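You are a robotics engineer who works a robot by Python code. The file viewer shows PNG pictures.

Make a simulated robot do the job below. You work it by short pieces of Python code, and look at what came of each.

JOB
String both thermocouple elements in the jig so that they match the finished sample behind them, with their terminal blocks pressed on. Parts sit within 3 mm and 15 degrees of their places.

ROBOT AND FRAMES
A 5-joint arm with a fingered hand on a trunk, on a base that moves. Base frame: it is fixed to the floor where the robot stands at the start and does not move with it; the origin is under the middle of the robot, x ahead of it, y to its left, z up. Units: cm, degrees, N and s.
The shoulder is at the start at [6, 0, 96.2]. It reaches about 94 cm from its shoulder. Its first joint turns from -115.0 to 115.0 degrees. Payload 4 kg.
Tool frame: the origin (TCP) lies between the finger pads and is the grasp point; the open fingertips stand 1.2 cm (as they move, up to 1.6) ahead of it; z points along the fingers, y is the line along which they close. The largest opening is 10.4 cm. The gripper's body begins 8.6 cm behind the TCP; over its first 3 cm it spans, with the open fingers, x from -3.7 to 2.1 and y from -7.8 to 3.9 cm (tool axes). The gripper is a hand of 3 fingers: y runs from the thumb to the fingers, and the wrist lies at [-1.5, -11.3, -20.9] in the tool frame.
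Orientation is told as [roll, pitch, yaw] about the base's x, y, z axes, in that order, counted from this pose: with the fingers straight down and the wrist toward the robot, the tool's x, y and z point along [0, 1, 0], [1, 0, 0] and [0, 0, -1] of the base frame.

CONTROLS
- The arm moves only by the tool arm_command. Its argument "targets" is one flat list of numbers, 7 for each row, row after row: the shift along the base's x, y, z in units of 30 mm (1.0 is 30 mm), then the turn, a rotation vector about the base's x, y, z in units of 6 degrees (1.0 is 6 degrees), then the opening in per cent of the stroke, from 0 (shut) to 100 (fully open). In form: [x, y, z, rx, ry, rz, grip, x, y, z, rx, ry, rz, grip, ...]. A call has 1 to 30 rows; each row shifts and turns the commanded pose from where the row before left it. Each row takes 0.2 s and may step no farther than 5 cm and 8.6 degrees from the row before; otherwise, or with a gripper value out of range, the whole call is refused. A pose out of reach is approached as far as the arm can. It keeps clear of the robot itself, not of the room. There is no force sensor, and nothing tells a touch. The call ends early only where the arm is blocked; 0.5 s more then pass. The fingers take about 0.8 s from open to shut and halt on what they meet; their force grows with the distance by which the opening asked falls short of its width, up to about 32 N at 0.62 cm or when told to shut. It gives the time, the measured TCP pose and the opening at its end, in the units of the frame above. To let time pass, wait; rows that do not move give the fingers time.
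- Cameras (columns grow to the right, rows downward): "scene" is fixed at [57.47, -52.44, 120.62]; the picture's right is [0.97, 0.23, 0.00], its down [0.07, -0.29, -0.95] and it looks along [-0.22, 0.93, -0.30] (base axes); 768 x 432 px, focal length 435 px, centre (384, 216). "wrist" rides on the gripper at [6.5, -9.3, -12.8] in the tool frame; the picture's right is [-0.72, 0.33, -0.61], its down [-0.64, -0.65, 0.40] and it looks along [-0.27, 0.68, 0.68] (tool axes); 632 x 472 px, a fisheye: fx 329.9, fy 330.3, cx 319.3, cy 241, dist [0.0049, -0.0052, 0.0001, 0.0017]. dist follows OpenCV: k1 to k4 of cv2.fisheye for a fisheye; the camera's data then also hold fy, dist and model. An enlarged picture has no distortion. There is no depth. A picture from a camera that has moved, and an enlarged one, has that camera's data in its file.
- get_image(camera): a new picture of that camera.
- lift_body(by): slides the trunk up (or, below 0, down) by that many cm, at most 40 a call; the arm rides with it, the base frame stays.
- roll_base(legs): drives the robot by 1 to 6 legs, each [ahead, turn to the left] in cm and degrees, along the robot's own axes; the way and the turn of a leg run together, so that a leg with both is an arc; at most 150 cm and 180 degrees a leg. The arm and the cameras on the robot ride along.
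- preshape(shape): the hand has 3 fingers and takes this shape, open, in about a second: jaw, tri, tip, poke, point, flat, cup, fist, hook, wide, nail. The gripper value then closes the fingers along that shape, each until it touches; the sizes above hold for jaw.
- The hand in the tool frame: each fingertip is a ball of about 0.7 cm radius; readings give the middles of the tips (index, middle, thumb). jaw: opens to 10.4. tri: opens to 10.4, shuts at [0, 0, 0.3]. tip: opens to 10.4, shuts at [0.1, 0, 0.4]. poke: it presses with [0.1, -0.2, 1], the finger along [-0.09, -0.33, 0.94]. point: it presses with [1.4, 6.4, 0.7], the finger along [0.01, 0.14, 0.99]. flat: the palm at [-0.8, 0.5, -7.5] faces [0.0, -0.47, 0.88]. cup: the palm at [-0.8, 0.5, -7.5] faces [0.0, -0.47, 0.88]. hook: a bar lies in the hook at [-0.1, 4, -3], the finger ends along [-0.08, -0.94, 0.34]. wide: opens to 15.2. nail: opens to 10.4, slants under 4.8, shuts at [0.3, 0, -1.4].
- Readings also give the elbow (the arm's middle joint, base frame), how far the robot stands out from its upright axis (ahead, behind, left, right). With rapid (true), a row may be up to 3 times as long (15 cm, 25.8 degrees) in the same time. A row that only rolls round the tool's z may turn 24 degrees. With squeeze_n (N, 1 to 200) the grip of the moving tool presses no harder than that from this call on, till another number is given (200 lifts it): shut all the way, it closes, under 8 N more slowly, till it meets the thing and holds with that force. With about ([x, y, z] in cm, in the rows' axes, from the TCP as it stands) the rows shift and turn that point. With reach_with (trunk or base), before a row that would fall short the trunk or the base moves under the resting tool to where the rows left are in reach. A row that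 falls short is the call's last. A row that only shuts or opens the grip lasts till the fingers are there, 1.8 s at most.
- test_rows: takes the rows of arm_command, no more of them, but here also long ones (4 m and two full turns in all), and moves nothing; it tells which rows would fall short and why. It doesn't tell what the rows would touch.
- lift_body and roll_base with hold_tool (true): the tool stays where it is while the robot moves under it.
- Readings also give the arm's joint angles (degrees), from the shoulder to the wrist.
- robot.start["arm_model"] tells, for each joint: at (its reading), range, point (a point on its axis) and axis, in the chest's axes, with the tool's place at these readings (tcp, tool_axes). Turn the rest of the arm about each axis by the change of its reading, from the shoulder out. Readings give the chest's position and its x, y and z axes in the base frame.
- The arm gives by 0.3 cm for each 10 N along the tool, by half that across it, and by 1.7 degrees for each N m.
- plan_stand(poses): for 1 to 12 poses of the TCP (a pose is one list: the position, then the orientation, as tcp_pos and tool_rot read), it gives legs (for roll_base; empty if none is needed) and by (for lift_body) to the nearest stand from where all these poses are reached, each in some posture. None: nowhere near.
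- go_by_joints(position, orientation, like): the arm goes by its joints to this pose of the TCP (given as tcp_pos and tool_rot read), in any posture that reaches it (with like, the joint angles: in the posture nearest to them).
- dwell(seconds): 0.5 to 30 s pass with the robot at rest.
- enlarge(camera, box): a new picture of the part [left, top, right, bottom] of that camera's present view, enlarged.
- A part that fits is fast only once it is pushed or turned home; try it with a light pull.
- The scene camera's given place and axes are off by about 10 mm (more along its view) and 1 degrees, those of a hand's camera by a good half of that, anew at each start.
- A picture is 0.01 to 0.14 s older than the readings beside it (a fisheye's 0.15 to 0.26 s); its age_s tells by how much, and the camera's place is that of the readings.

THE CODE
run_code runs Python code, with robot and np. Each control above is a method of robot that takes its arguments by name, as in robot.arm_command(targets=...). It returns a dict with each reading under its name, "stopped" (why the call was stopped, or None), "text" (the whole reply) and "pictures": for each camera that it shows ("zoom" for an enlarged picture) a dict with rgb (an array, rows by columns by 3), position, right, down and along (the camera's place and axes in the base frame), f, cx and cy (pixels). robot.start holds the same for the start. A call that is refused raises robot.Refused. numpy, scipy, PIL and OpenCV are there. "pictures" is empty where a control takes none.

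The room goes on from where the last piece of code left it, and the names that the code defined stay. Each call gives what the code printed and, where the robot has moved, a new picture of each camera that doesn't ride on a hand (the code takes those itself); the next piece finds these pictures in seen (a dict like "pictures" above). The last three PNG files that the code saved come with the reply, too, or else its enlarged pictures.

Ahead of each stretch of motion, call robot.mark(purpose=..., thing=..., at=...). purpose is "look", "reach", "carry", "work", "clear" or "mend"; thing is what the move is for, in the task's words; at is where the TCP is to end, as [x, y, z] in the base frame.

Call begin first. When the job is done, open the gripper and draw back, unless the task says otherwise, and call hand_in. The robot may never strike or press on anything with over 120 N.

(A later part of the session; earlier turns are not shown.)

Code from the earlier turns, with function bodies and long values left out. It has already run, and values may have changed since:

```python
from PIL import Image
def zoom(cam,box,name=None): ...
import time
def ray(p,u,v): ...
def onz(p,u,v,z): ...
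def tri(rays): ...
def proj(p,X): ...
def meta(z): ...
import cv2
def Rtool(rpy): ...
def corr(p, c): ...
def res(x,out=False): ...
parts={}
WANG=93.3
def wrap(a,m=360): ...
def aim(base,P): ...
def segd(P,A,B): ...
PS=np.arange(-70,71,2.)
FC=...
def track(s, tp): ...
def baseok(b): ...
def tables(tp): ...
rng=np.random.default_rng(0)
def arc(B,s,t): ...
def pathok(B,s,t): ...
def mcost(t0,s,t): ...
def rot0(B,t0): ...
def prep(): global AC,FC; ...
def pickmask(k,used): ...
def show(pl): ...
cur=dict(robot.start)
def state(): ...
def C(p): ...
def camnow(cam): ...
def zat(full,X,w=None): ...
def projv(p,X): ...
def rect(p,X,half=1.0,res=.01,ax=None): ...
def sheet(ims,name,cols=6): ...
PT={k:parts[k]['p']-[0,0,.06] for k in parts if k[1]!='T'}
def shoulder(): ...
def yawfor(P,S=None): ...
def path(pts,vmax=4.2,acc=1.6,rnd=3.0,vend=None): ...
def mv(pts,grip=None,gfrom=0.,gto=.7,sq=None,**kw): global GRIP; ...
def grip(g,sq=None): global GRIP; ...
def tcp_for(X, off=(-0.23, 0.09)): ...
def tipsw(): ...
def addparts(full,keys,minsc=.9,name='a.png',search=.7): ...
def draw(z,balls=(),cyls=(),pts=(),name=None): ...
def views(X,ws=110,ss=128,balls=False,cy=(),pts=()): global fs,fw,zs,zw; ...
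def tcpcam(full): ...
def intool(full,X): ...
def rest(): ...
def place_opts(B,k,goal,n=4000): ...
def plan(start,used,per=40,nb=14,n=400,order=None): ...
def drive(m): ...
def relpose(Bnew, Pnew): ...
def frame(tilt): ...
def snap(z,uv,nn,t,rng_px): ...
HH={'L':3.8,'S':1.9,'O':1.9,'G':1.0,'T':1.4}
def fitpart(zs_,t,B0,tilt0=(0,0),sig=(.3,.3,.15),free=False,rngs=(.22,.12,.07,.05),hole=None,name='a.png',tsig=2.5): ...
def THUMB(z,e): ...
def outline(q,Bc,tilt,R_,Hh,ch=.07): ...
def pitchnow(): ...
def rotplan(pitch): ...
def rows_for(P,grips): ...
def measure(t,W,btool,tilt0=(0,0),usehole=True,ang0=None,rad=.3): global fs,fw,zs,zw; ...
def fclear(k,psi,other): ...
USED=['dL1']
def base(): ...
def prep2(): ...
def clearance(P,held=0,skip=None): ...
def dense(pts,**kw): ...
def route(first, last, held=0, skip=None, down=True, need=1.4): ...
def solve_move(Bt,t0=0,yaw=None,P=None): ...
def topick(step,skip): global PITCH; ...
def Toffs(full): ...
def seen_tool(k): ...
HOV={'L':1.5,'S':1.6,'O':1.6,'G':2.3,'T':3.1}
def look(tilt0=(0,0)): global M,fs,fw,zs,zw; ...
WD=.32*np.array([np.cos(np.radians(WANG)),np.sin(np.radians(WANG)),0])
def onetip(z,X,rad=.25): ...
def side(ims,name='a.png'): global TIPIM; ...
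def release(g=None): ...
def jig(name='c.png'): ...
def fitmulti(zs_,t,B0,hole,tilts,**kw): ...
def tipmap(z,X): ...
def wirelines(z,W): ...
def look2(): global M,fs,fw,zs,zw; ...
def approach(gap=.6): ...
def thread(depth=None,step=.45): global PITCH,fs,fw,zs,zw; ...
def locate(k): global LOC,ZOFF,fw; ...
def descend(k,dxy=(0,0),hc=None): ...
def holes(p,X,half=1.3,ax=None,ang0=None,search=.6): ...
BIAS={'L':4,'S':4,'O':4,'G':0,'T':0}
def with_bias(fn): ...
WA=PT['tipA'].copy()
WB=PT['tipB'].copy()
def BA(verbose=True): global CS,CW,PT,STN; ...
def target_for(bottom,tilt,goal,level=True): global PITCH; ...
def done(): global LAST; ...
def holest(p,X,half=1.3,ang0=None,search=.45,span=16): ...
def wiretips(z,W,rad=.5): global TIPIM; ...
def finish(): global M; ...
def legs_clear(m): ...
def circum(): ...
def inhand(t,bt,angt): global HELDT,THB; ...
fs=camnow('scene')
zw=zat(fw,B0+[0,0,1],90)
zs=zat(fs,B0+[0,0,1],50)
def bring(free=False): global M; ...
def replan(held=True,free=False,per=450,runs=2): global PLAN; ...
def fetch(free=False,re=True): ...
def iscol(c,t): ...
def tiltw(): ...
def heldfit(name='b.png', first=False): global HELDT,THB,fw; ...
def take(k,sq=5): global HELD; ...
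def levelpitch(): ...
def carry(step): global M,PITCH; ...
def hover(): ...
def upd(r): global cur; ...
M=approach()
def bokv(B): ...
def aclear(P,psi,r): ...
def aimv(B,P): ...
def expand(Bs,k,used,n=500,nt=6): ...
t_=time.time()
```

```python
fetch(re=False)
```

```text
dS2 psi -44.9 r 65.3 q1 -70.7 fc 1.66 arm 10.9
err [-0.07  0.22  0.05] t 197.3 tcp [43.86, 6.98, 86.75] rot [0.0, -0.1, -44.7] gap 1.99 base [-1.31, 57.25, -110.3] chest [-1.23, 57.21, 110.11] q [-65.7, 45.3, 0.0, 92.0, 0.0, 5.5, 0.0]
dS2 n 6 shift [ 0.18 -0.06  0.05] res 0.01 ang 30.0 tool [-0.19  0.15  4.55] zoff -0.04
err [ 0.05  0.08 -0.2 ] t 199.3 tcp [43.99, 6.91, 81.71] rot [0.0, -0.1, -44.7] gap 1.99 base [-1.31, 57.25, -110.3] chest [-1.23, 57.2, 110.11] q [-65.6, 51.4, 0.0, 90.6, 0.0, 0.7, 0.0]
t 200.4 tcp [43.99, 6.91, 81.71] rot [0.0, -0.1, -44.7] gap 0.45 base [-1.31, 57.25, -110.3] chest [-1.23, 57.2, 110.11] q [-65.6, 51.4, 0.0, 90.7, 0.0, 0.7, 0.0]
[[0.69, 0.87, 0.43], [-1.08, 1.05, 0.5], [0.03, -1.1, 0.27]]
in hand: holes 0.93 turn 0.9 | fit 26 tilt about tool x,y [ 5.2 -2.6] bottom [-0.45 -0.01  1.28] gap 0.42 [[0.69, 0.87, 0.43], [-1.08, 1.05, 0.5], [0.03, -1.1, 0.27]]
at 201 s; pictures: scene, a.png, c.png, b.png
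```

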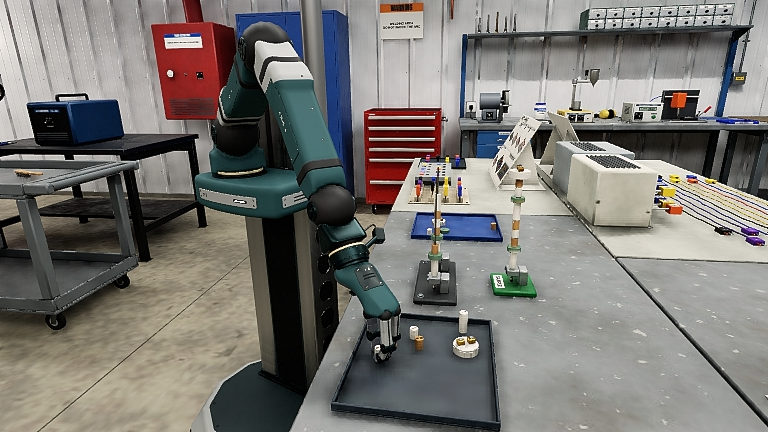

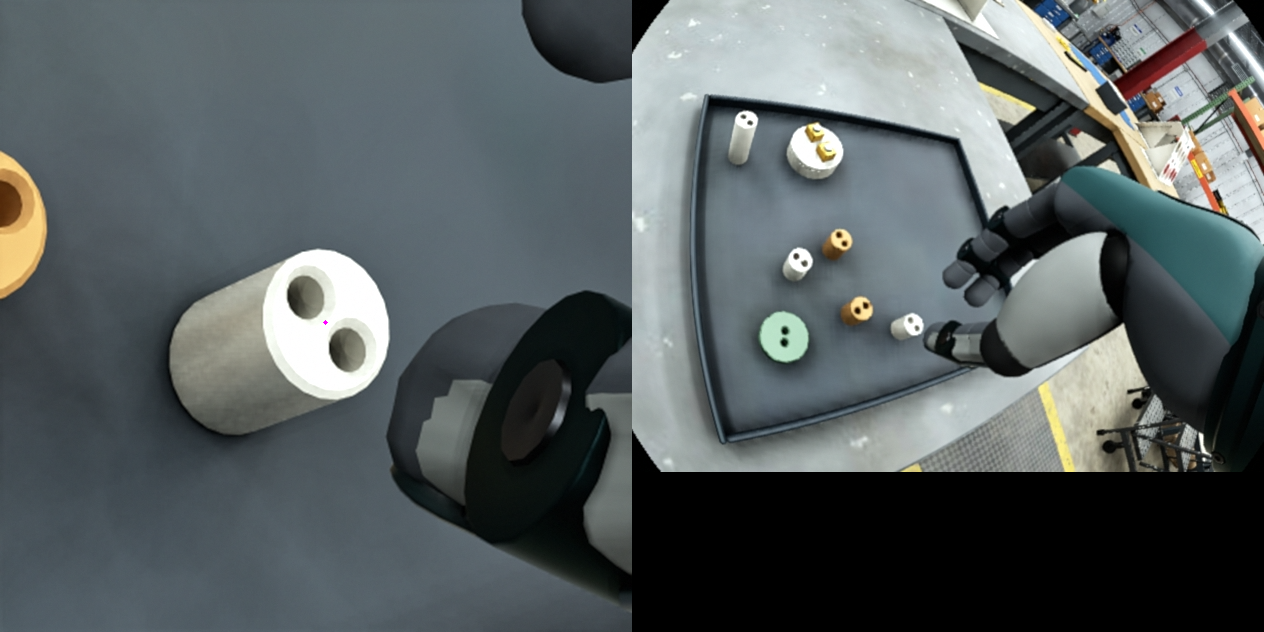

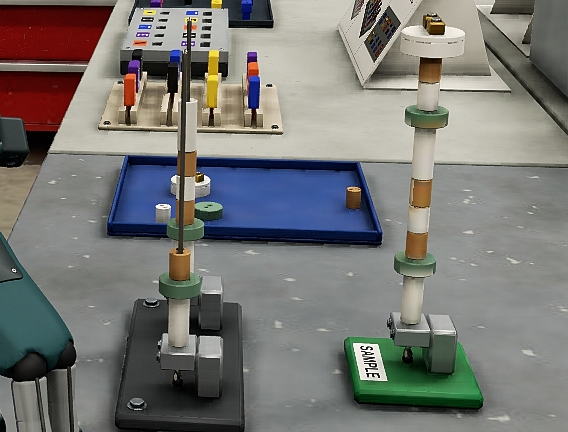

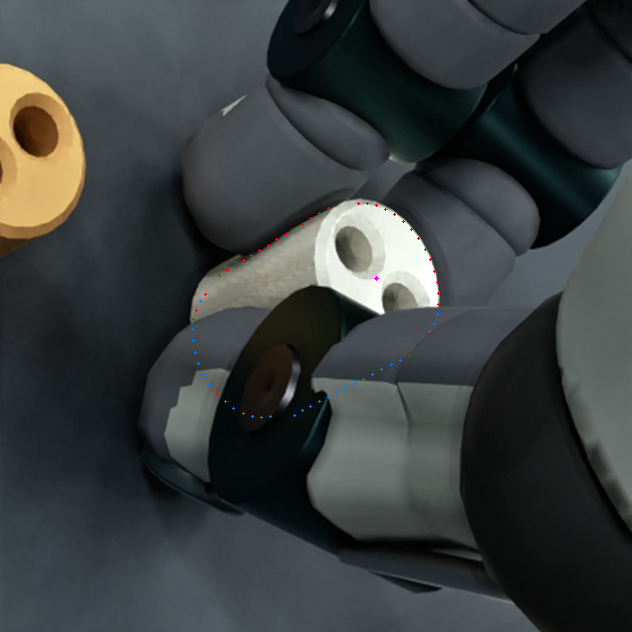

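```python
def levelpitch():
    tx=np.r_[tiltw(),0]@Rtool(cur['tool_rot'])[:,0];want=pitchnow()-tx
    return 0. if abs(want)<2.5 else want*(.8 if HELD['k'][1]=='L' else .45)
bring()
```

```text
same order 1504
[('dS2', [0.0, 0.0, 0.0], [0.0, 41.0, 32.0]), ('dO2', [0.0, -25.0, -26.0], [0.0, 48.0, 48.0]), ('dL2', [0.0, -34.0, 0.0], [-14.0, 36.0, 24.0])]
goal 17.7 r 56.6 q1 -104.2 pitch -2.4 [ 0.  40.6 31.5] [47.4 34.3]
err [ 0.02 -0.08  0.11] t 204.6 tcp [51.85, 39.28, 109.59] rot [0.1, -2.5, -14.2] gap 0.49 base [-1.31, 57.24, -110.3] chest [-1.23, 57.2, 110.11] q [-96.3, 12.3, 0.0, 104.3, 0.0, 24.0, 0.1]
in hand: holes 0.96 turn -1.1 | fit 23 tilt about tool x,y [3.7 0.2] bottom [-0.53  0.02  1.27] gap 0.49 [[0.61, 0.91, 0.4], [-1.21, 1.09, 0.47], [0.03, -1.1, 0.27]]
drive [[41.8, 31.9]] off [-0.3 -0.6 -0.7]
t 207.7 tcp [49.81, 27.87, 109.54] rot [0.0, -2.4, 17.0] gap 0.53 base [-4.76, 15.54, -79.1] chest [-4.68, 15.7, 110.02] q [-96.3, 12.2, 0.0, 104.3, 0.0, 24.1, 0.2]
err [ 0.07 -0.    0.  ] t 208.7 tcp [49.88, 30.21, 108.39] rot [0.1, -4.7, 19.4] gap 0.53 base [-4.76, 15.54, -79.1] chest [-4.67, 15.69, 110.02] q [-98.5, 13.2, 0.0, 106.0, 0.0, 19.0, 0.1]
tips 0.16 0.08 -17 13 | outline [0.19 0.07] 18.4  holes ang 90.3 sc 0.95 yaw err -3.0 tilt [ 1.2 -2.8] [28, 44] tool [-0.39  0.11  1.23] | tips sc 99 shift [-0.12 -0.09 -0.08] | wire-bottom [ 0.06 -0.04 -2.35]
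err [-0.01  0.03 -0.08] t 210.2 tcp [50.04, 30.2, 106.64] rot [0.1, -3.1, 19.1] gap 0.53 base [-4.76, 15.54, -79.1] chest [-4.66, 15.69, 110.02] q [-98.4, 15.3, 0.0, 105.5, 0.0, 19.2, 0.2]
lines 0.06 sc 36 shift [ 0.03 -0.07 -0.  ] tilt [-1.4 -2.4] [29, 35] tool [-0.41  0.09  1.23] was [-0.39  0.11  1.23] | wire-bottom [-0.08  0.09 -0.59]
moved [ 0.    0.12 -2.15] asked [-0.08  0.09] -2.09 t 212.8 tcp [50.02, 30.32, 104.51] rot [0.2, -3.1, 19.1] gap 0.43 base [-4.76, 15.54, -79.1] chest [-4.66, 15.68, 110.02] q [-98.6, 16.7, 0.0, 107.2, 0.0, 16.0, 0.3]
at 213 s; pictures: scene, c.png, b.png, a.png
```

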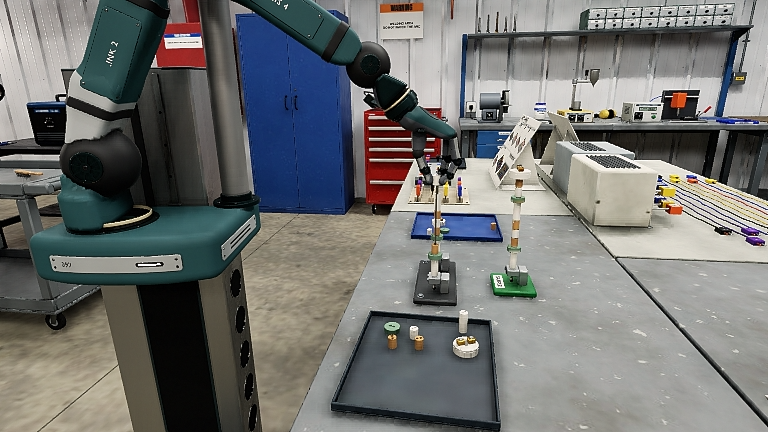

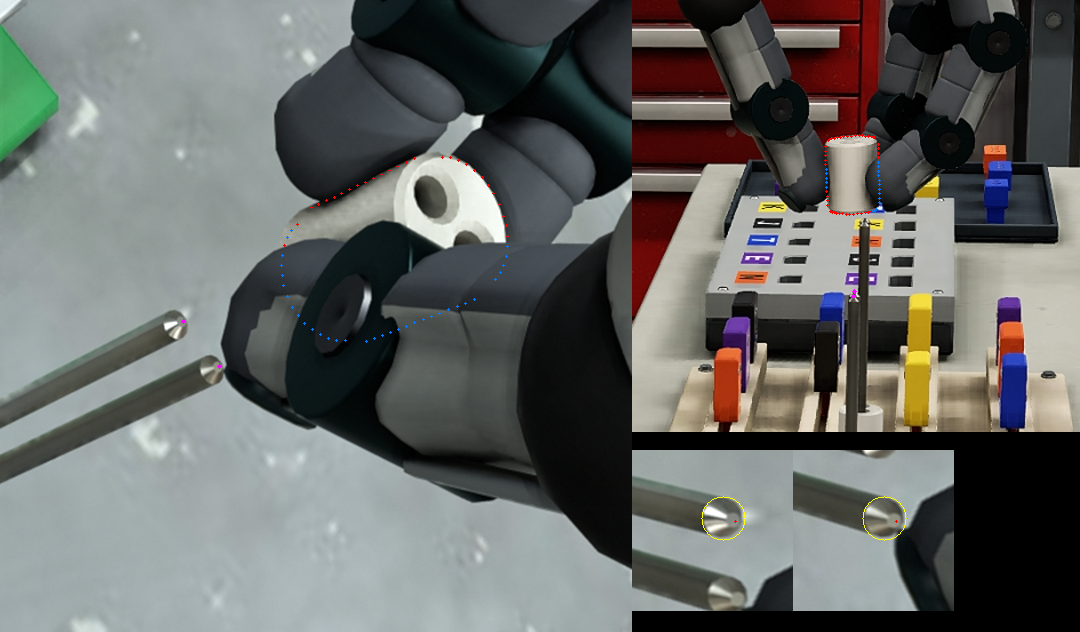

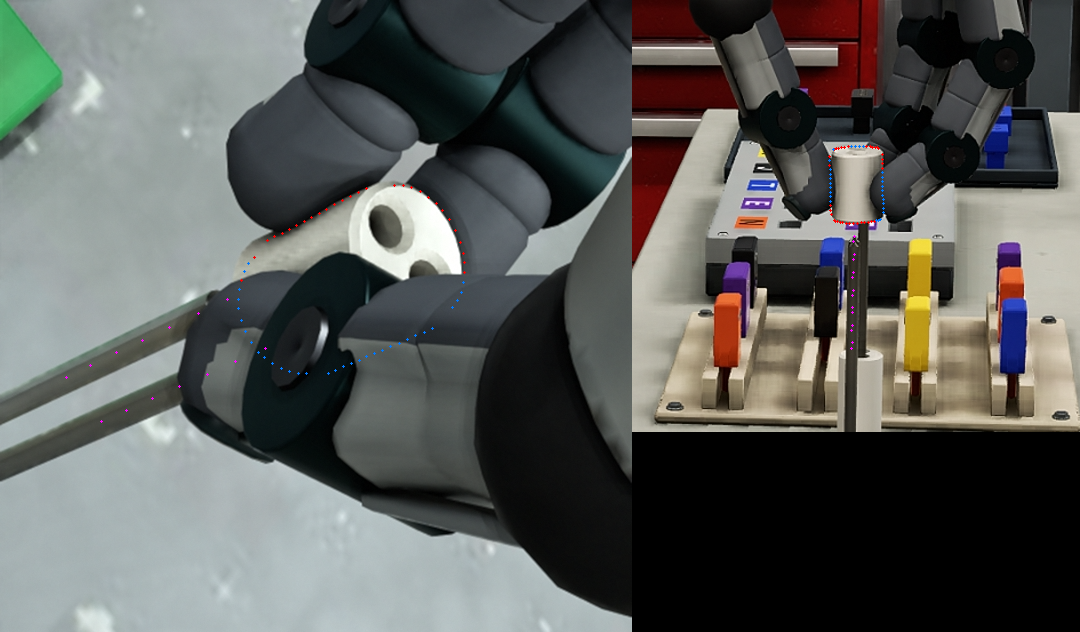

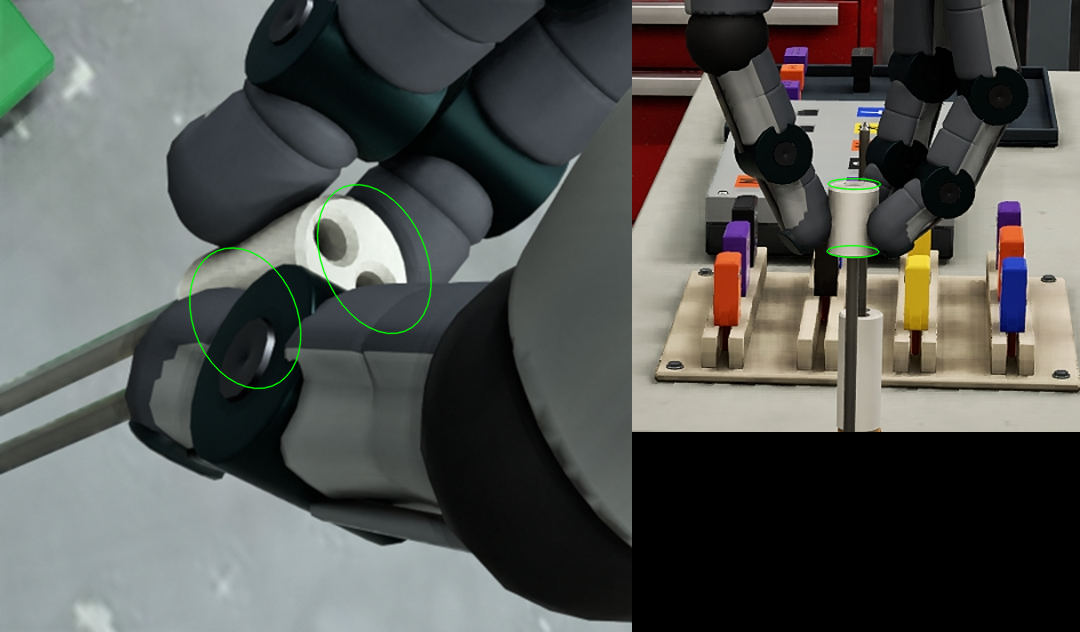

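```python
done()
src_heldfit=heldfit
def heldfit(name='b.png',first=False):
    t=HELD['k'][1];ok=src_heldfit(name,first)
    if t in 'SO':   # one view says little about a short bead's tilt: keep a third of it
        top=HELD['bt']+HELD['nt']*1.5;n=np.array([0,0,-1.])*.65+HELD['nt']*.35;HELD['nt']=n/np.linalg.norm(n);HELD['bt']=top-HELD['nt']*1.5
    return ok
def hover():
    k=HELD['k'];t=k[1];W=PT['tipA' if k[0]=='d' else 'tipB'];f_=camnow('wrist');Tc=(tcpcam(f_)+cur['tcp_pos'])/2;Bc=np.array(cur['tcp_pos'])+Rtool(cur['tool_rot'])@HELD['bt']
    P=target_for(Bc,tiltw(),W+[0,0,HOV[t]]+(cur['tcp_pos']-Tc),level=False);mv([P],acc=1.2);rest()
    return look(tiltw())
for k in parts:
    if k not in USED: print(k,''.join('%d'%np.clip(x*10,0,9) for x in np.min([v for o,v in FC[k].items() if o not in USED],0)[5:-5]))
FMIN=.55
for k in('bO3',): FC[k]['rim']=FC[k]['rim']*0+1
t_=time.time();show(replan(held=False,free=True));print(time.time()-t_)
```

```text
t 213.9 tcp [50.0, 30.34, 104.51] rot [0.2, -3.1, 19.1] gap 2.11 base [-4.76, 15.54, -79.1] chest [-4.67, 15.69, 110.02] q [-98.6, 16.7, 0.0, 107.2, 0.0, 16.0, 0.3]
[[0.59, 1.79, 0.37], [-1.11, 1.86, 0.34], [0.04, -1.95, 0.29]]
bT 9999999999999999999999999999999999999999999999999999999999999
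bS1 0000000000000000000112234556788776555444333333334445554443322
bG1 9999999999999999999999999999999999999999876554433333333445567
bO3 2222222222222222222222222222222222222222222222222222222222222
dL2 6777777888999999999999999999999999999999999999998888888888888
dG1 0000000000000000000000000000000000000000234678999987665443332
dS1 0000000000000000000000000000001122334456678876655544444444455
dO1 5566778999876543221000000000000000010000000000000000001211000
dO2 0000000000000122345567766554443333333334445566788999877665443
dT 5789999999999999999999999999999999999999999999999999999999999
dead end 0
dead end 0
same order 1000000000
dead end 4
free order 1000000000
Traceback (most recent call last):
  File "code86", line 17, in <module>
    t_=time.time();show(replan(held=False,free=True));print(time.time()-t_)
                        ~~~~~~^^^^^^^^^^^^^^^^^^^^^^
  File "code69", line 13, in replan
    assert b[0]<1e8;PLAN=list(b[2]);return b
           ^^^^^^^^
AssertionError
at 214 s; pictures: scene
```

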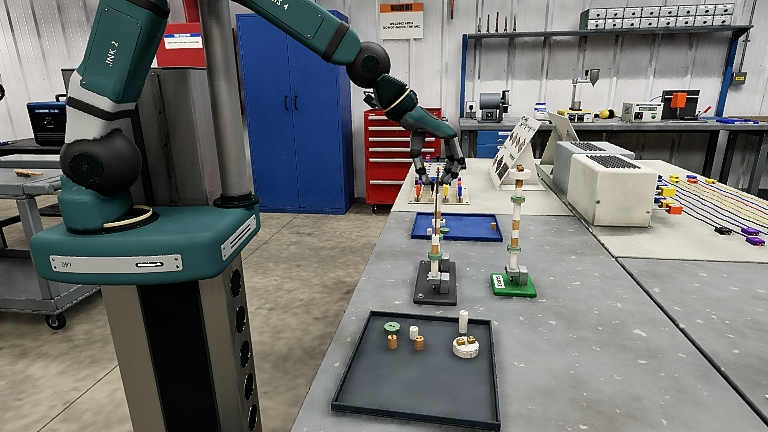

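```python
FMIN=.45
t_=time.time();show(replan(held=False,free=True));print(time.time()-t_)
```

```text
same order 1386
free order 1386
cost 1386
dO2 [  0. -22. -41.] [  -1.   37. -120.] psi -23 r 58 | [ 0. 50. 67.] [  2. -10. -53.] psi 44 r 63
dL2 [  0. -40.  -9.] [-20.  23. -62.] psi -2 r 73 | [ 0. 40.  8.] [  2. -10. -54.] psi 44 r 63
dG1 [0. 0. 0.] [  2. -10. -54.] psi 35 r 49 | [-30. -87.   0.] [ -8.  77. -83.] psi -36 r 71
bG1 [  0. -14.   0.] [-10.  91. -83.] psi -17 r 61 | [ 0. 60.  2.] [ -2.  31. -82.] psi 16 r 53
dS1 [0. 0. 0.] [ -2.  31. -82.] psi -15 r 51 | [ 0. 25. 18.] [  5.   7. -64.] psi 32 r 51
dO1 [0. 0. 0.] [  5.   7. -64.] psi 11 r 38 | [  0. -40.  -6.] [-10.  44. -70.] psi -9 r 59
bS1 [0. 0. 0.] [-10.  44. -70.] psi 25 r 60 | [  0. -15. -20.] [-13.  59. -89.] psi -12 r 64
bO3 [  0. -55. -27.] [  -1.  112. -116.] psi -28 r 75 | [  0. 104.  59.] [  4.  13. -58.] psi 37 r 53
bT [  0. -27.  -0.] [-10.  36. -58.] psi 38 r 70 | [-42. -17.  -1.] [  -7.   53. -101.] psi -7 r 58
dT [0. 0. 0.] [  -7.   53. -101.] psi -30 r 75 | [ 0. 57. 43.] [  3.  -2. -58.] psi 39 r 57
10.775141716003418
at 214 s; pictures: none, as the robot has not moved
```

```python
fetch(re=False)
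z=zoom('scene',[362,298,490,370]);Image.fromarray(z['rgb']).save('a.png')
```

```text
dO2 psi -23.3 r 58.0 q1 -104.5 fc 0.54 arm 8.1
err [-0.1  -0.02 -0.02] t 215.1 tcp [51.11, 28.4, 109.78] rot [-0.1, 0.4, 17.6] gap 2.11 base [-4.76, 15.54, -79.1] chest [-4.67, 15.69, 110.02] q [-96.5, 15.5, 0.0, 98.5, 0.0, 29.4, -0.1]
drive [[-22.4, -40.9]] off [-0.3  0.5  0. ]
t 217.4 tcp [49.56, 10.76, 109.8] rot [-0.1, 0.2, -23.1] gap 2.11 base [-1.38, 37.65, -120.0] chest [-1.07, 37.46, 110.05] q [-96.5, 15.5, 0.0, 98.4, 0.0, 29.4, -0.2]
err [0.06 0.14 0.  ] t 219.5 tcp [49.7, 10.68, 86.7] rot [-0.2, 0.2, -23.1] gap 2.1 base [-1.38, 37.65, -120.0] chest [-1.05, 37.49, 110.05] q [-96.3, 37.6, 0.0, 107.8, 0.0, -2.1, -0.3]
dO2 n 5 shift [ 0.07 -0.03 -0.09] res 0.02 ang 25.4 tool [-0.33 -0.08  4.42] zoff 0.03
err [ 0.15 -0.17 -0.09] t 221.3 tcp [49.61, 10.51, 81.75] rot [-0.1, 0.5, -23.6] gap 2.1 base [-1.38, 37.65, -120.0] chest [-1.05, 37.5, 110.05] q [-96.2, 43.9, 0.0, 107.1, 0.0, -7.6, 0.0]
t 222.6 tcp [49.59, 10.5, 81.74] rot [-0.1, 0.5, -23.6] gap 0.58 base [-1.38, 37.65, -120.0] chest [-1.05, 37.49, 110.05] q [-96.2, 43.9, 0.0, 107.1, 0.0, -7.6, 0.0]
[[0.68, 0.98, 0.36], [-0.99, 0.9, 0.45], [0.02, -1.19, 0.31]]
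in hand: holes 0.94 turn 5.0 | fit 27 tilt about tool x,y [ 4.8 -0.3] bottom [-0.35 -0.07  1.26] gap 0.49 [[0.58, 0.91, 0.5], [-0.99, 0.9, 0.45], [-0.02, -1.3, 0.32]]
at 223 s; pictures: scene, c.png, b.png, a.png
```

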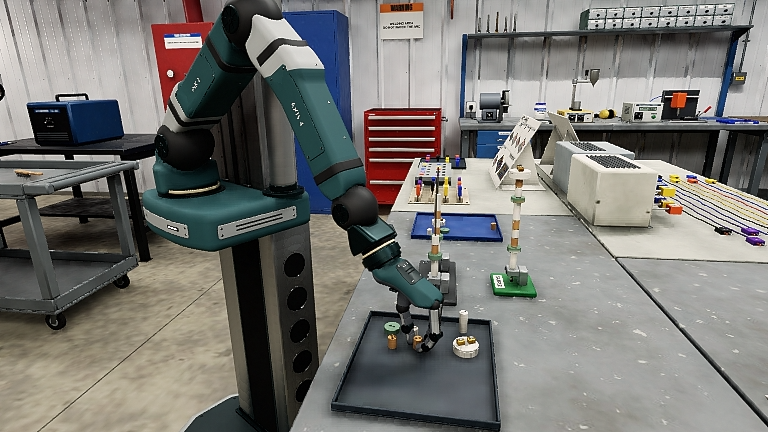

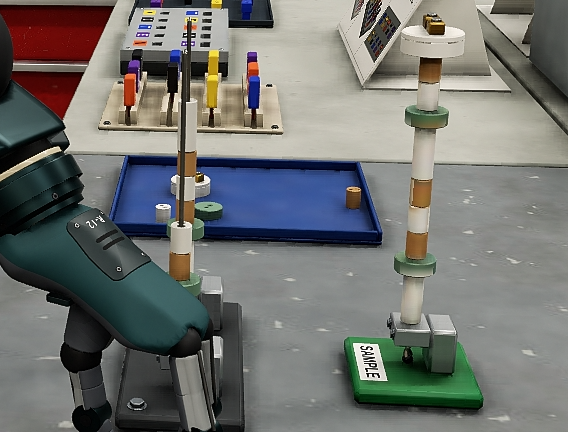

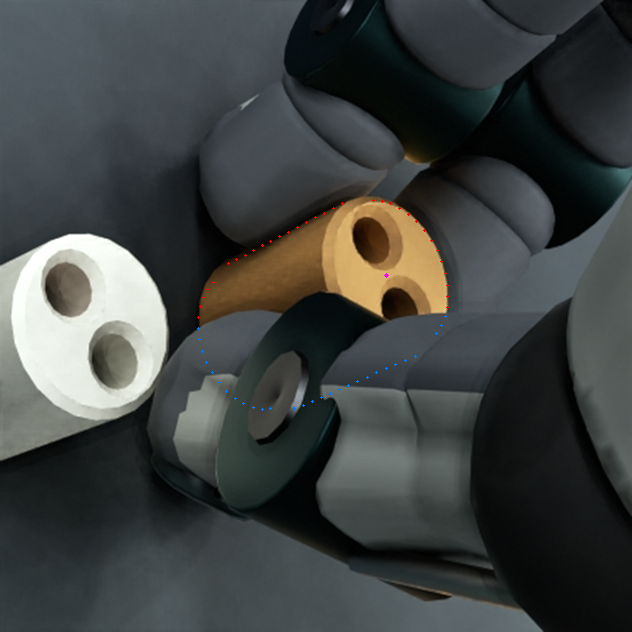

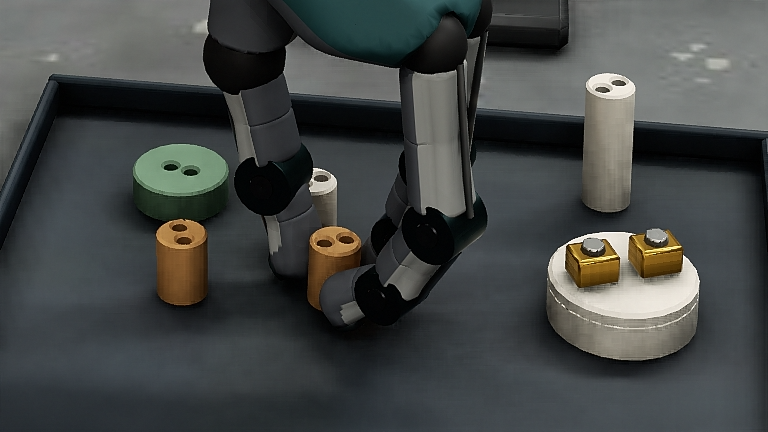

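```python
bring()
```

```text
same order 1301
[('dO2', [0.0, 0.0, 0.0], [0.0, 44.0, 68.0]), ('dL2', [0.0, -35.0, -1.0], [0.0, 38.0, 1.0]), ('dG1', [0.0, 0.0, 0.0], [-30.0, -86.0, -1.0])]
goal 39.3 r 59.0 q1 -98.4 pitch 0.0 [ 0.  44.2 68.2] [38.3 32.7]
err [-0.15  0.07 -0.03] t 225.4 tcp [47.77, 5.14, 109.44] rot [0.1, -0.2, -29.2] gap 0.49 base [-1.38, 37.65, -120.0] chest [-1.06, 37.5, 110.05] q [-90.7, 16.4, 0.0, 98.0, 0.0, 28.3, 0.1]
in hand: holes 0.96 turn -0.4 | fit 27 tilt about tool x,y [ 3.7 -0.8] bottom [-0.43 -0.06  1.27] gap 0.49 [[0.55, 0.82, 0.48], [-0.99, 0.9, 0.45], [-0.02, -1.3, 0.32]]
drive [[44.7, 68.4]] off [0.  0.6 0.4]
t 229.3 tcp [50.18, 29.79, 109.47] rot [0.1, -0.2, 39.1] gap 0.48 base [1.71, -3.73, -51.2] chest [2.56, -3.23, 110.06] q [-90.7, 14.9, 0.0, 99.6, 0.0, 27.9, 0.1]
err [ 0.04 -0.06 -0.1 ] t 230.8 tcp [50.01, 30.02, 108.31] rot [0.2, -0.1, 39.2] gap 0.59 base [1.71, -3.73, -51.2] chest [2.55, -3.24, 110.06] q [-91.0, 15.5, 0.0, 100.6, 0.0, 26.2, 0.4]
tips 0.0 0.0 -96 -42 | outline [0.14 0.06] 16.5  holes ang 92.3 sc 0.95 yaw err -1.0 tilt [-1.6  2.6] [29, 41] tool [-0.37 -0.03  1.15] | tips sc 99 shift [-0.09 -0.06 -0.07] | wire-bottom [ 0.17  0.21 -2.33]
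err [-0.04 -0.2  -0.02] t 232.3 tcp [50.1, 30.0, 106.55] rot [-0.3, -1.9, 39.9] gap 0.59 base [1.71, -3.73, -51.2] chest [2.56, -3.23, 110.06] q [-91.0, 16.2, 0.0, 103.4, 0.0, 21.0, -0.3]
lines 0.11 sc 33 shift [-0.13 -0.11 -0.13] tilt [-3.2 -5.8] [28, 40] tool [-0.46 -0.07  1.14] was [-0.37 -0.03  1.15] | wire-bottom [ 0.01  0.21 -0.53]
moved [-0.03  0.3  -2.09] asked [0.01 0.21] -2.03 t 234.9 tcp [50.05, 30.29, 104.49] rot [-0.2, -1.9, 39.9] gap 0.49 base [1.71, -3.73, -51.2] chest [2.53, -3.27, 110.06] q [-91.2, 17.9, 0.0, 104.6, 0.0, 18.1, -0.1]
at 235 s; pictures: scene, c.png, b.png, a.png
```

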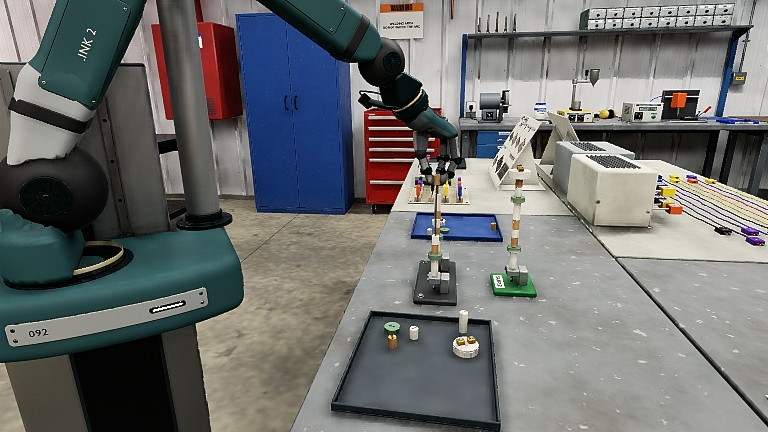

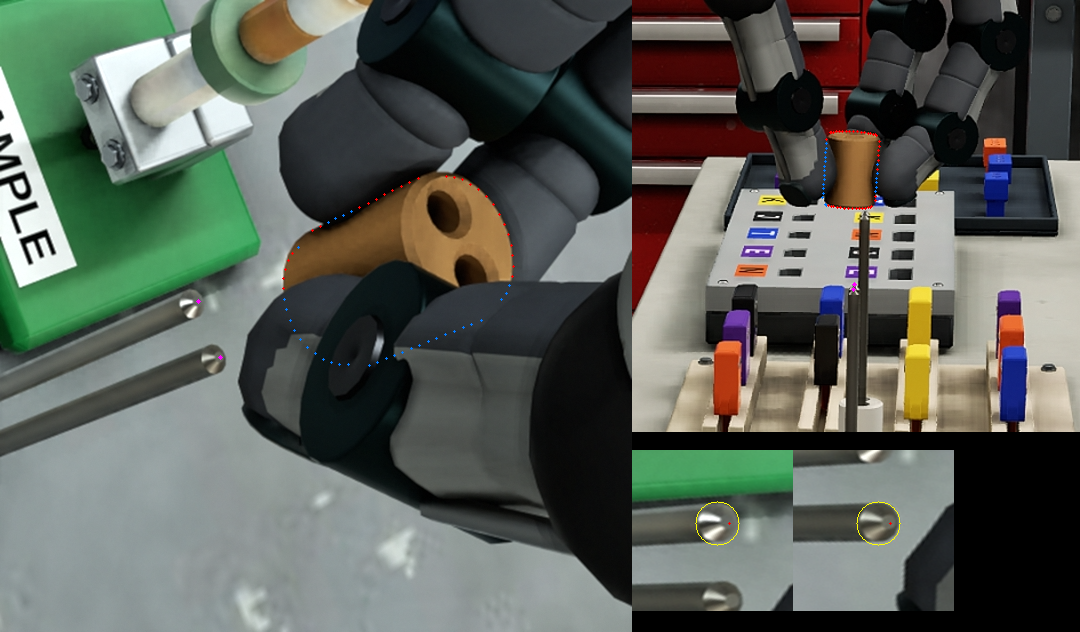

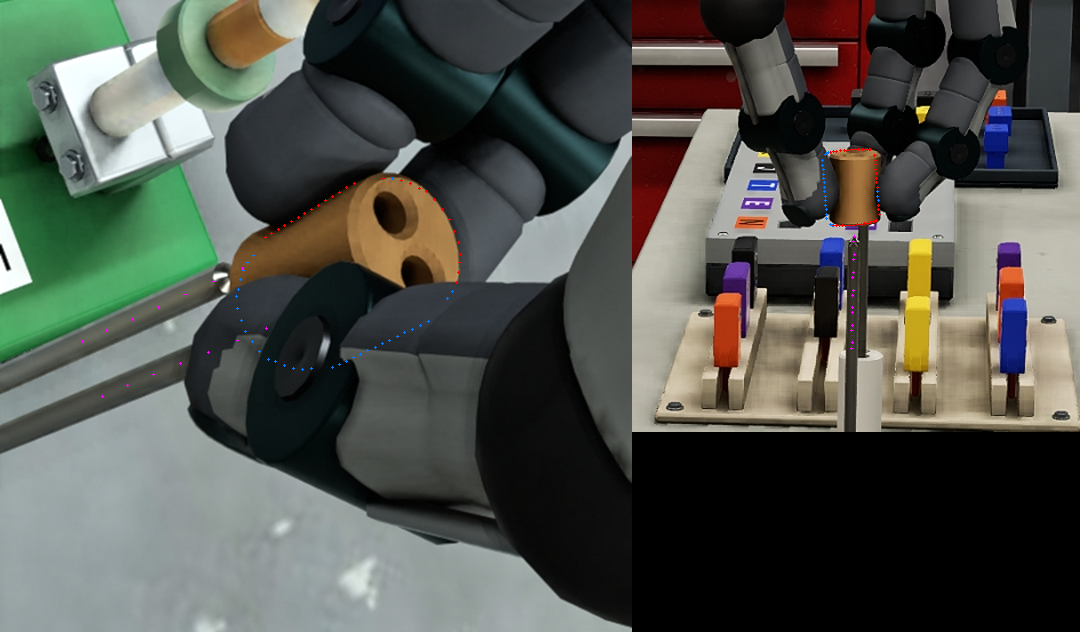

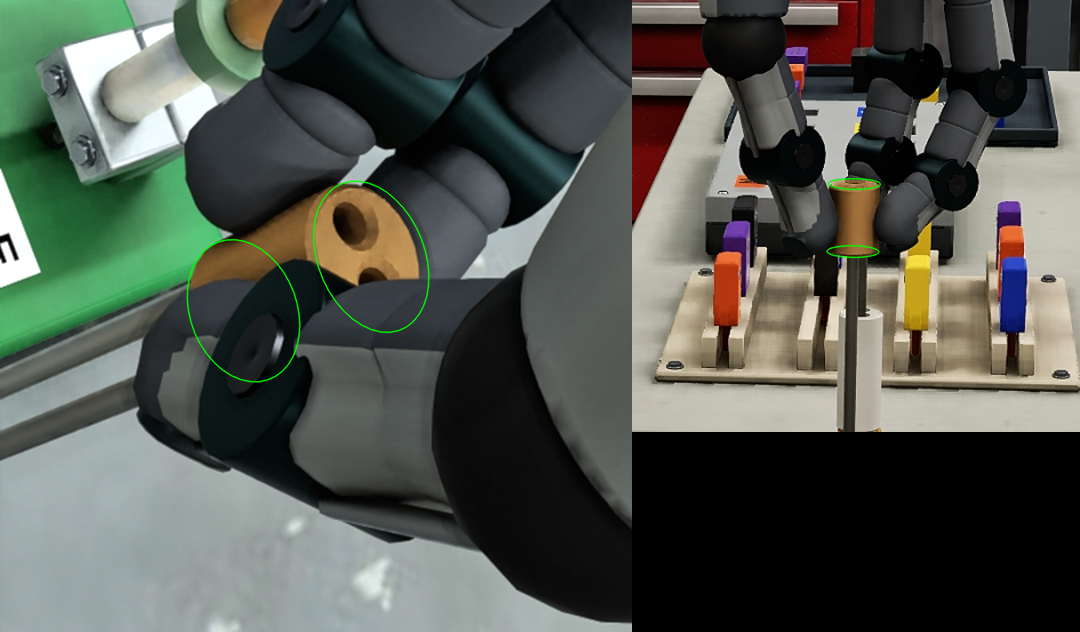

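```python
def look2():
    global fw,fs,zw,zs,M
    t=HELD['k'][1];W=M['W'];bt=M['bt'];tilt0=M['tilt2']
    fw=camnow('wrist');fs=camnow('scene');Rt=Rtool(cur['tool_rot']);zl=zat(fw,W-[0,0,1.8],80);o,s,sc=wirelines(zl,W);d=-o*s
    B0=tcpcam(fw)+d+Rt@bt;zw=zat(fw,B0+[0,0,HH[t]/2-.6],108 if t!='T' else 140);zs=zat(fs,B0,112)
    x,ims,n=fitpart([zs],t,B0,tilt0,sig=(.2,.001,.2),tsig=.2,rngs=(.3,.15,.08,.05));dx,dz=(x[:3]-B0)[[0,2]]
    v=np.array([s[1],-s[0],0]);a=dx*v[0]/(v[0]**2+(.05/.12)**2);d=d+a*v+[0,0,dz];B0=B0+a*v+[0,0,dz]
    zw2=dict(zw);zw2['position']=zw['position']+d
    x,ims,n=fitpart([zw2,zs],t,B0,tilt0,sig=(.012,.012,.012),tsig=.15,rngs=(.1,.06))
    for i_,z_ in zip(ims,(zw2,zs)):
        for sg in(1,-1):
            for hh in np.arange(-3,.01,.5): cv2.circle(i_,tuple(np.round(projv(C(z_),W+sg*WD+[0,0,hh])-.5).astype(int)),1,(255,0,255),-1)
    ims[1]=ims[1][:,160:608];side(ims,'b.png')
    print('lines %.2f sc %.0f'%(o,sc),'shift',d.round(2),'tilt',x[3:5].round(1),n,'tool',intool(fw,x[:3]-d).round(2),'was',bt.round(2),'| wire-bottom',(W-x[:3]).round(2))
    M=dict(M,B=x[:3],tilt=x[3:5],Tt=tcpcam(fw)+d);return M
done();fetch(free=True)
```

```text
t 236.1 tcp [50.09, 30.34, 104.5] rot [-0.1, -1.9, 39.8] gap 1.95 base [1.71, -3.72, -51.2] chest [2.55, -3.24, 110.06] q [-91.2, 17.9, 0.0, 104.6, 0.0, 18.1, -0.1]
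[[0.69, 1.82, 0.39], [-1.08, 1.87, 0.45], [-0.02, -1.92, 0.39]]
same order 1199
free order 1275
[('dL2', [0.0, -31.0, -22.0], [0.0, 36.0, 21.0]), ('dG1', [0.0, 0.0, 0.0], [-27.0, -83.0, -10.0]), ('bG1', [0.0, -20.0, 3.0], [0.0, 59.0, 0.0])]
dL2 psi -2.0 r 67.2 q1 -77.3 fc 1.73 arm 3.2
err [ 0.11 -0.06  0.1 ] t 239.0 tcp [68.11, 16.19, 109.9] rot [-0.3, 0.0, 20.3] gap 1.95 base [1.71, -3.73, -51.2] chest [2.56, -3.25, 110.06] q [-71.6, 29.0, 0.0, 77.8, 0.0, 35.7, -0.2]
drive [[-30.7, -22.4]] off [ 0.1 -0.5  0.3]
t 241.3 tcp [56.69, 16.68, 109.95] rot [-0.2, 0.0, -1.4] gap 1.95 base [-12.32, 22.8, -73.3] chest [-11.94, 22.81, 110.11] q [-71.6, 30.6, 0.0, 76.0, 0.0, 36.3, -0.3]
err [0.07 0.14 0.12] t 243.9 tcp [56.43, 16.95, 88.72] rot [0.0, 0.0, -1.4] gap 1.95 base [-12.32, 22.79, -73.4] chest [-11.92, 22.78, 110.11] q [-72.0, 45.7, 0.0, 87.5, 0.0, 9.8, 0.0]
dL2 n 1 shift [ 0.09 -0.07  0.02] res 0.01 ang 46.6 tool [-0.32  0.02  4.48] zoff 0.02
err [ 0.03 -0.04 -0.04] t 245.9 tcp [56.38, 16.87, 83.31] rot [0.0, 0.0, -1.4] gap 1.95 base [-12.32, 22.79, -73.4] chest [-11.92, 22.78, 110.11] q [-71.9, 51.6, 0.0, 86.6, 0.0, 4.7, 0.0]
t 247.1 tcp [56.38, 16.88, 83.31] rot [0.0, 0.0, -1.4] gap 0.41 base [-12.32, 22.79, -73.4] chest [-11.92, 22.78, 110.11] q [-72.0, 51.6, 0.0, 86.6, 0.0, 4.7, 0.0]
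[[0.69, 0.9, 0.41], [-1.08, 1.13, 0.4], [-0.04, -0.94, 0.27]]
in hand: holes 0.94 turn 2.2 | fit 33 tilt about tool x,y [3.8 1.7] bottom [-0.38  0.07  2.84] gap 0.4 [[0.69, 0.9, 0.41], [-1.08, 1.13, 0.4], [-0.04, -0.94, 0.27]]
at 248 s; pictures: scene, a.png, c.png, b.png
```

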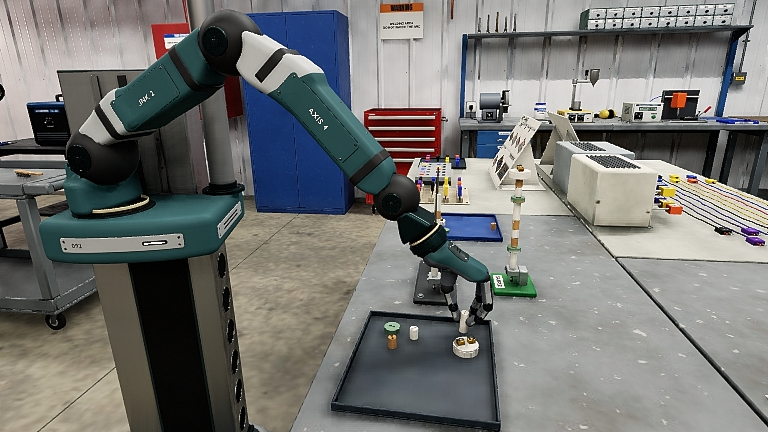

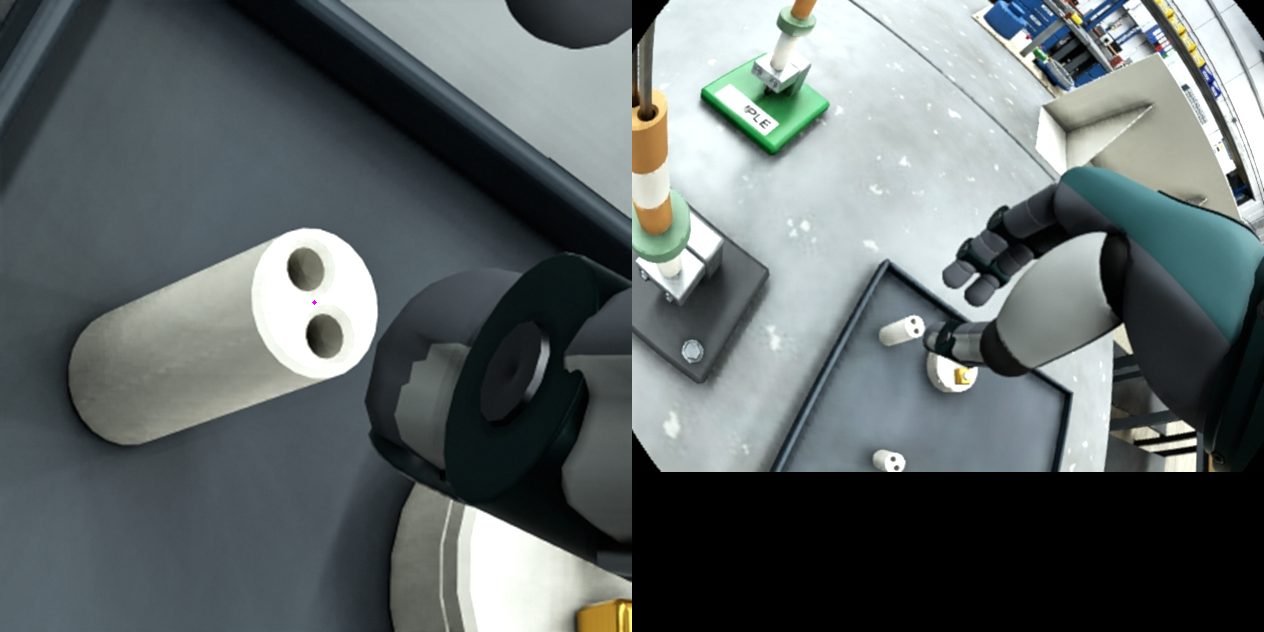

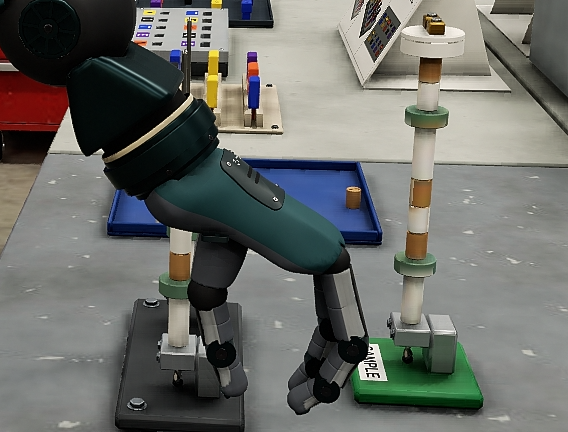

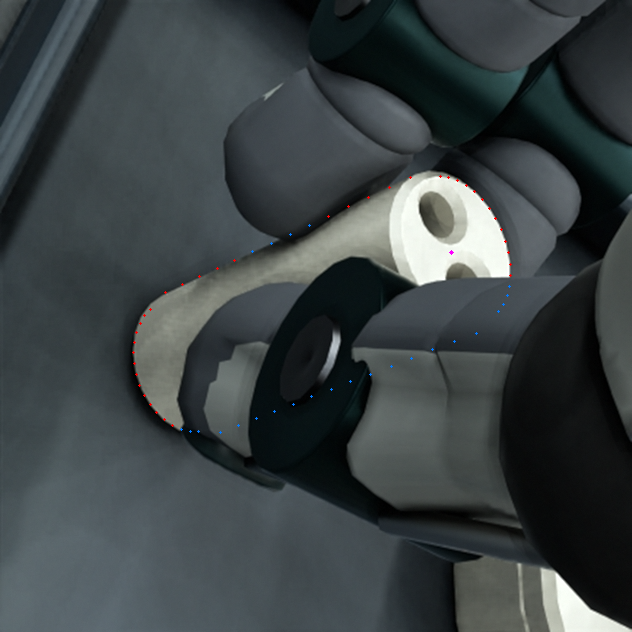

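```python
bring()
```

```text
same order 1132
[('dL2', [0.0, 0.0, 0.0], [0.0, 34.0, 22.0]), ('dG1', [0.0, 0.0, 0.0], [-33.0, -85.0, 0.0]), ('bG1', [0.0, -25.0, -0.0], [0.0, 61.0, -1.0])]
goal 43.1 r 59.8 q1 -101.6 pitch -3.0 [ 0.  34.3 22.4] [35.8 30.9]
err [-0.06  0.   -0.1 ] t 251.0 tcp [44.85, 39.4, 110.94] rot [0.0, -3.0, 20.6] gap 0.4 base [-12.32, 22.79, -73.4] chest [-11.93, 22.78, 110.11] q [-94.0, 15.9, 0.0, 97.2, 0.0, 26.8, 0.1]
in hand: holes 0.96 turn -1.8 | fit 34 tilt about tool x,y [0.8 1.9] bottom [-0.36  0.08  2.84] gap 0.4 [[0.69, 0.9, 0.41], [-1.08, 1.13, 0.4], [0.05, -1.02, 0.23]]
drive [[36.2, 22.9]] off [0.3 0.3 0.4]
t 253.7 tcp [51.09, 28.71, 110.94] rot [0.2, -2.9, 43.6] gap 0.39 base [4.94, -8.66, -50.1] chest [6.96, -7.0, 110.39] q [-94.0, 10.7, 0.0, 102.7, 0.0, 25.2, 0.0]
err [-0.32 -0.08 -0.06] t 255.4 tcp [49.56, 29.8, 109.54] rot [0.3, -2.9, 45.1] gap 0.36 base [4.93, -8.65, -50.1] chest [6.92, -7.01, 110.39] q [-95.7, 11.3, 0.0, 104.4, 0.0, 23.0, 0.3]
tips -0.0 0.07 12 18 | outline [0.02 0.07] 18.5  holes ang 90.4 sc 0.95 yaw err -2.9 tilt [1.3 0.5] [36, 50] tool [-0.31  0.01  2.76] | tips sc 99 shift [-0.01 -0.07 -0.02] | wire-bottom [ 0.36  0.27 -1.84]
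err [-0.13  0.05 -0.04] t 256.9 tcp [49.77, 30.01, 108.22] rot [0.2, -3.2, 45.2] gap 0.35 base [4.93, -8.65, -50.1] chest [6.92, -7.0, 110.39] q [-95.6, 12.5, 0.0, 105.1, 0.0, 20.9, 0.1]
lines -0.01 sc 29 shift [-0.02  0.01 -0.04] tilt [1.3 0.5] [38, 48] tool [-0.35 -0.01  2.74] was [-0.31  0.01  2.76] | wire-bottom [-0.05 -0.02 -0.65]
moved [ 0.05 -0.1  -2.63] asked [-0.05 -0.02] -2.65 t 259.6 tcp [49.83, 29.91, 105.62] rot [0.2, -3.2, 45.2] gap 0.35 base [4.93, -8.65, -50.1] chest [6.93, -7.0, 110.39] q [-95.7, 14.3, 0.0, 107.2, 0.0, 16.9, 0.1]
at 260 s; pictures: scene, c.png, b.png, a.png
```

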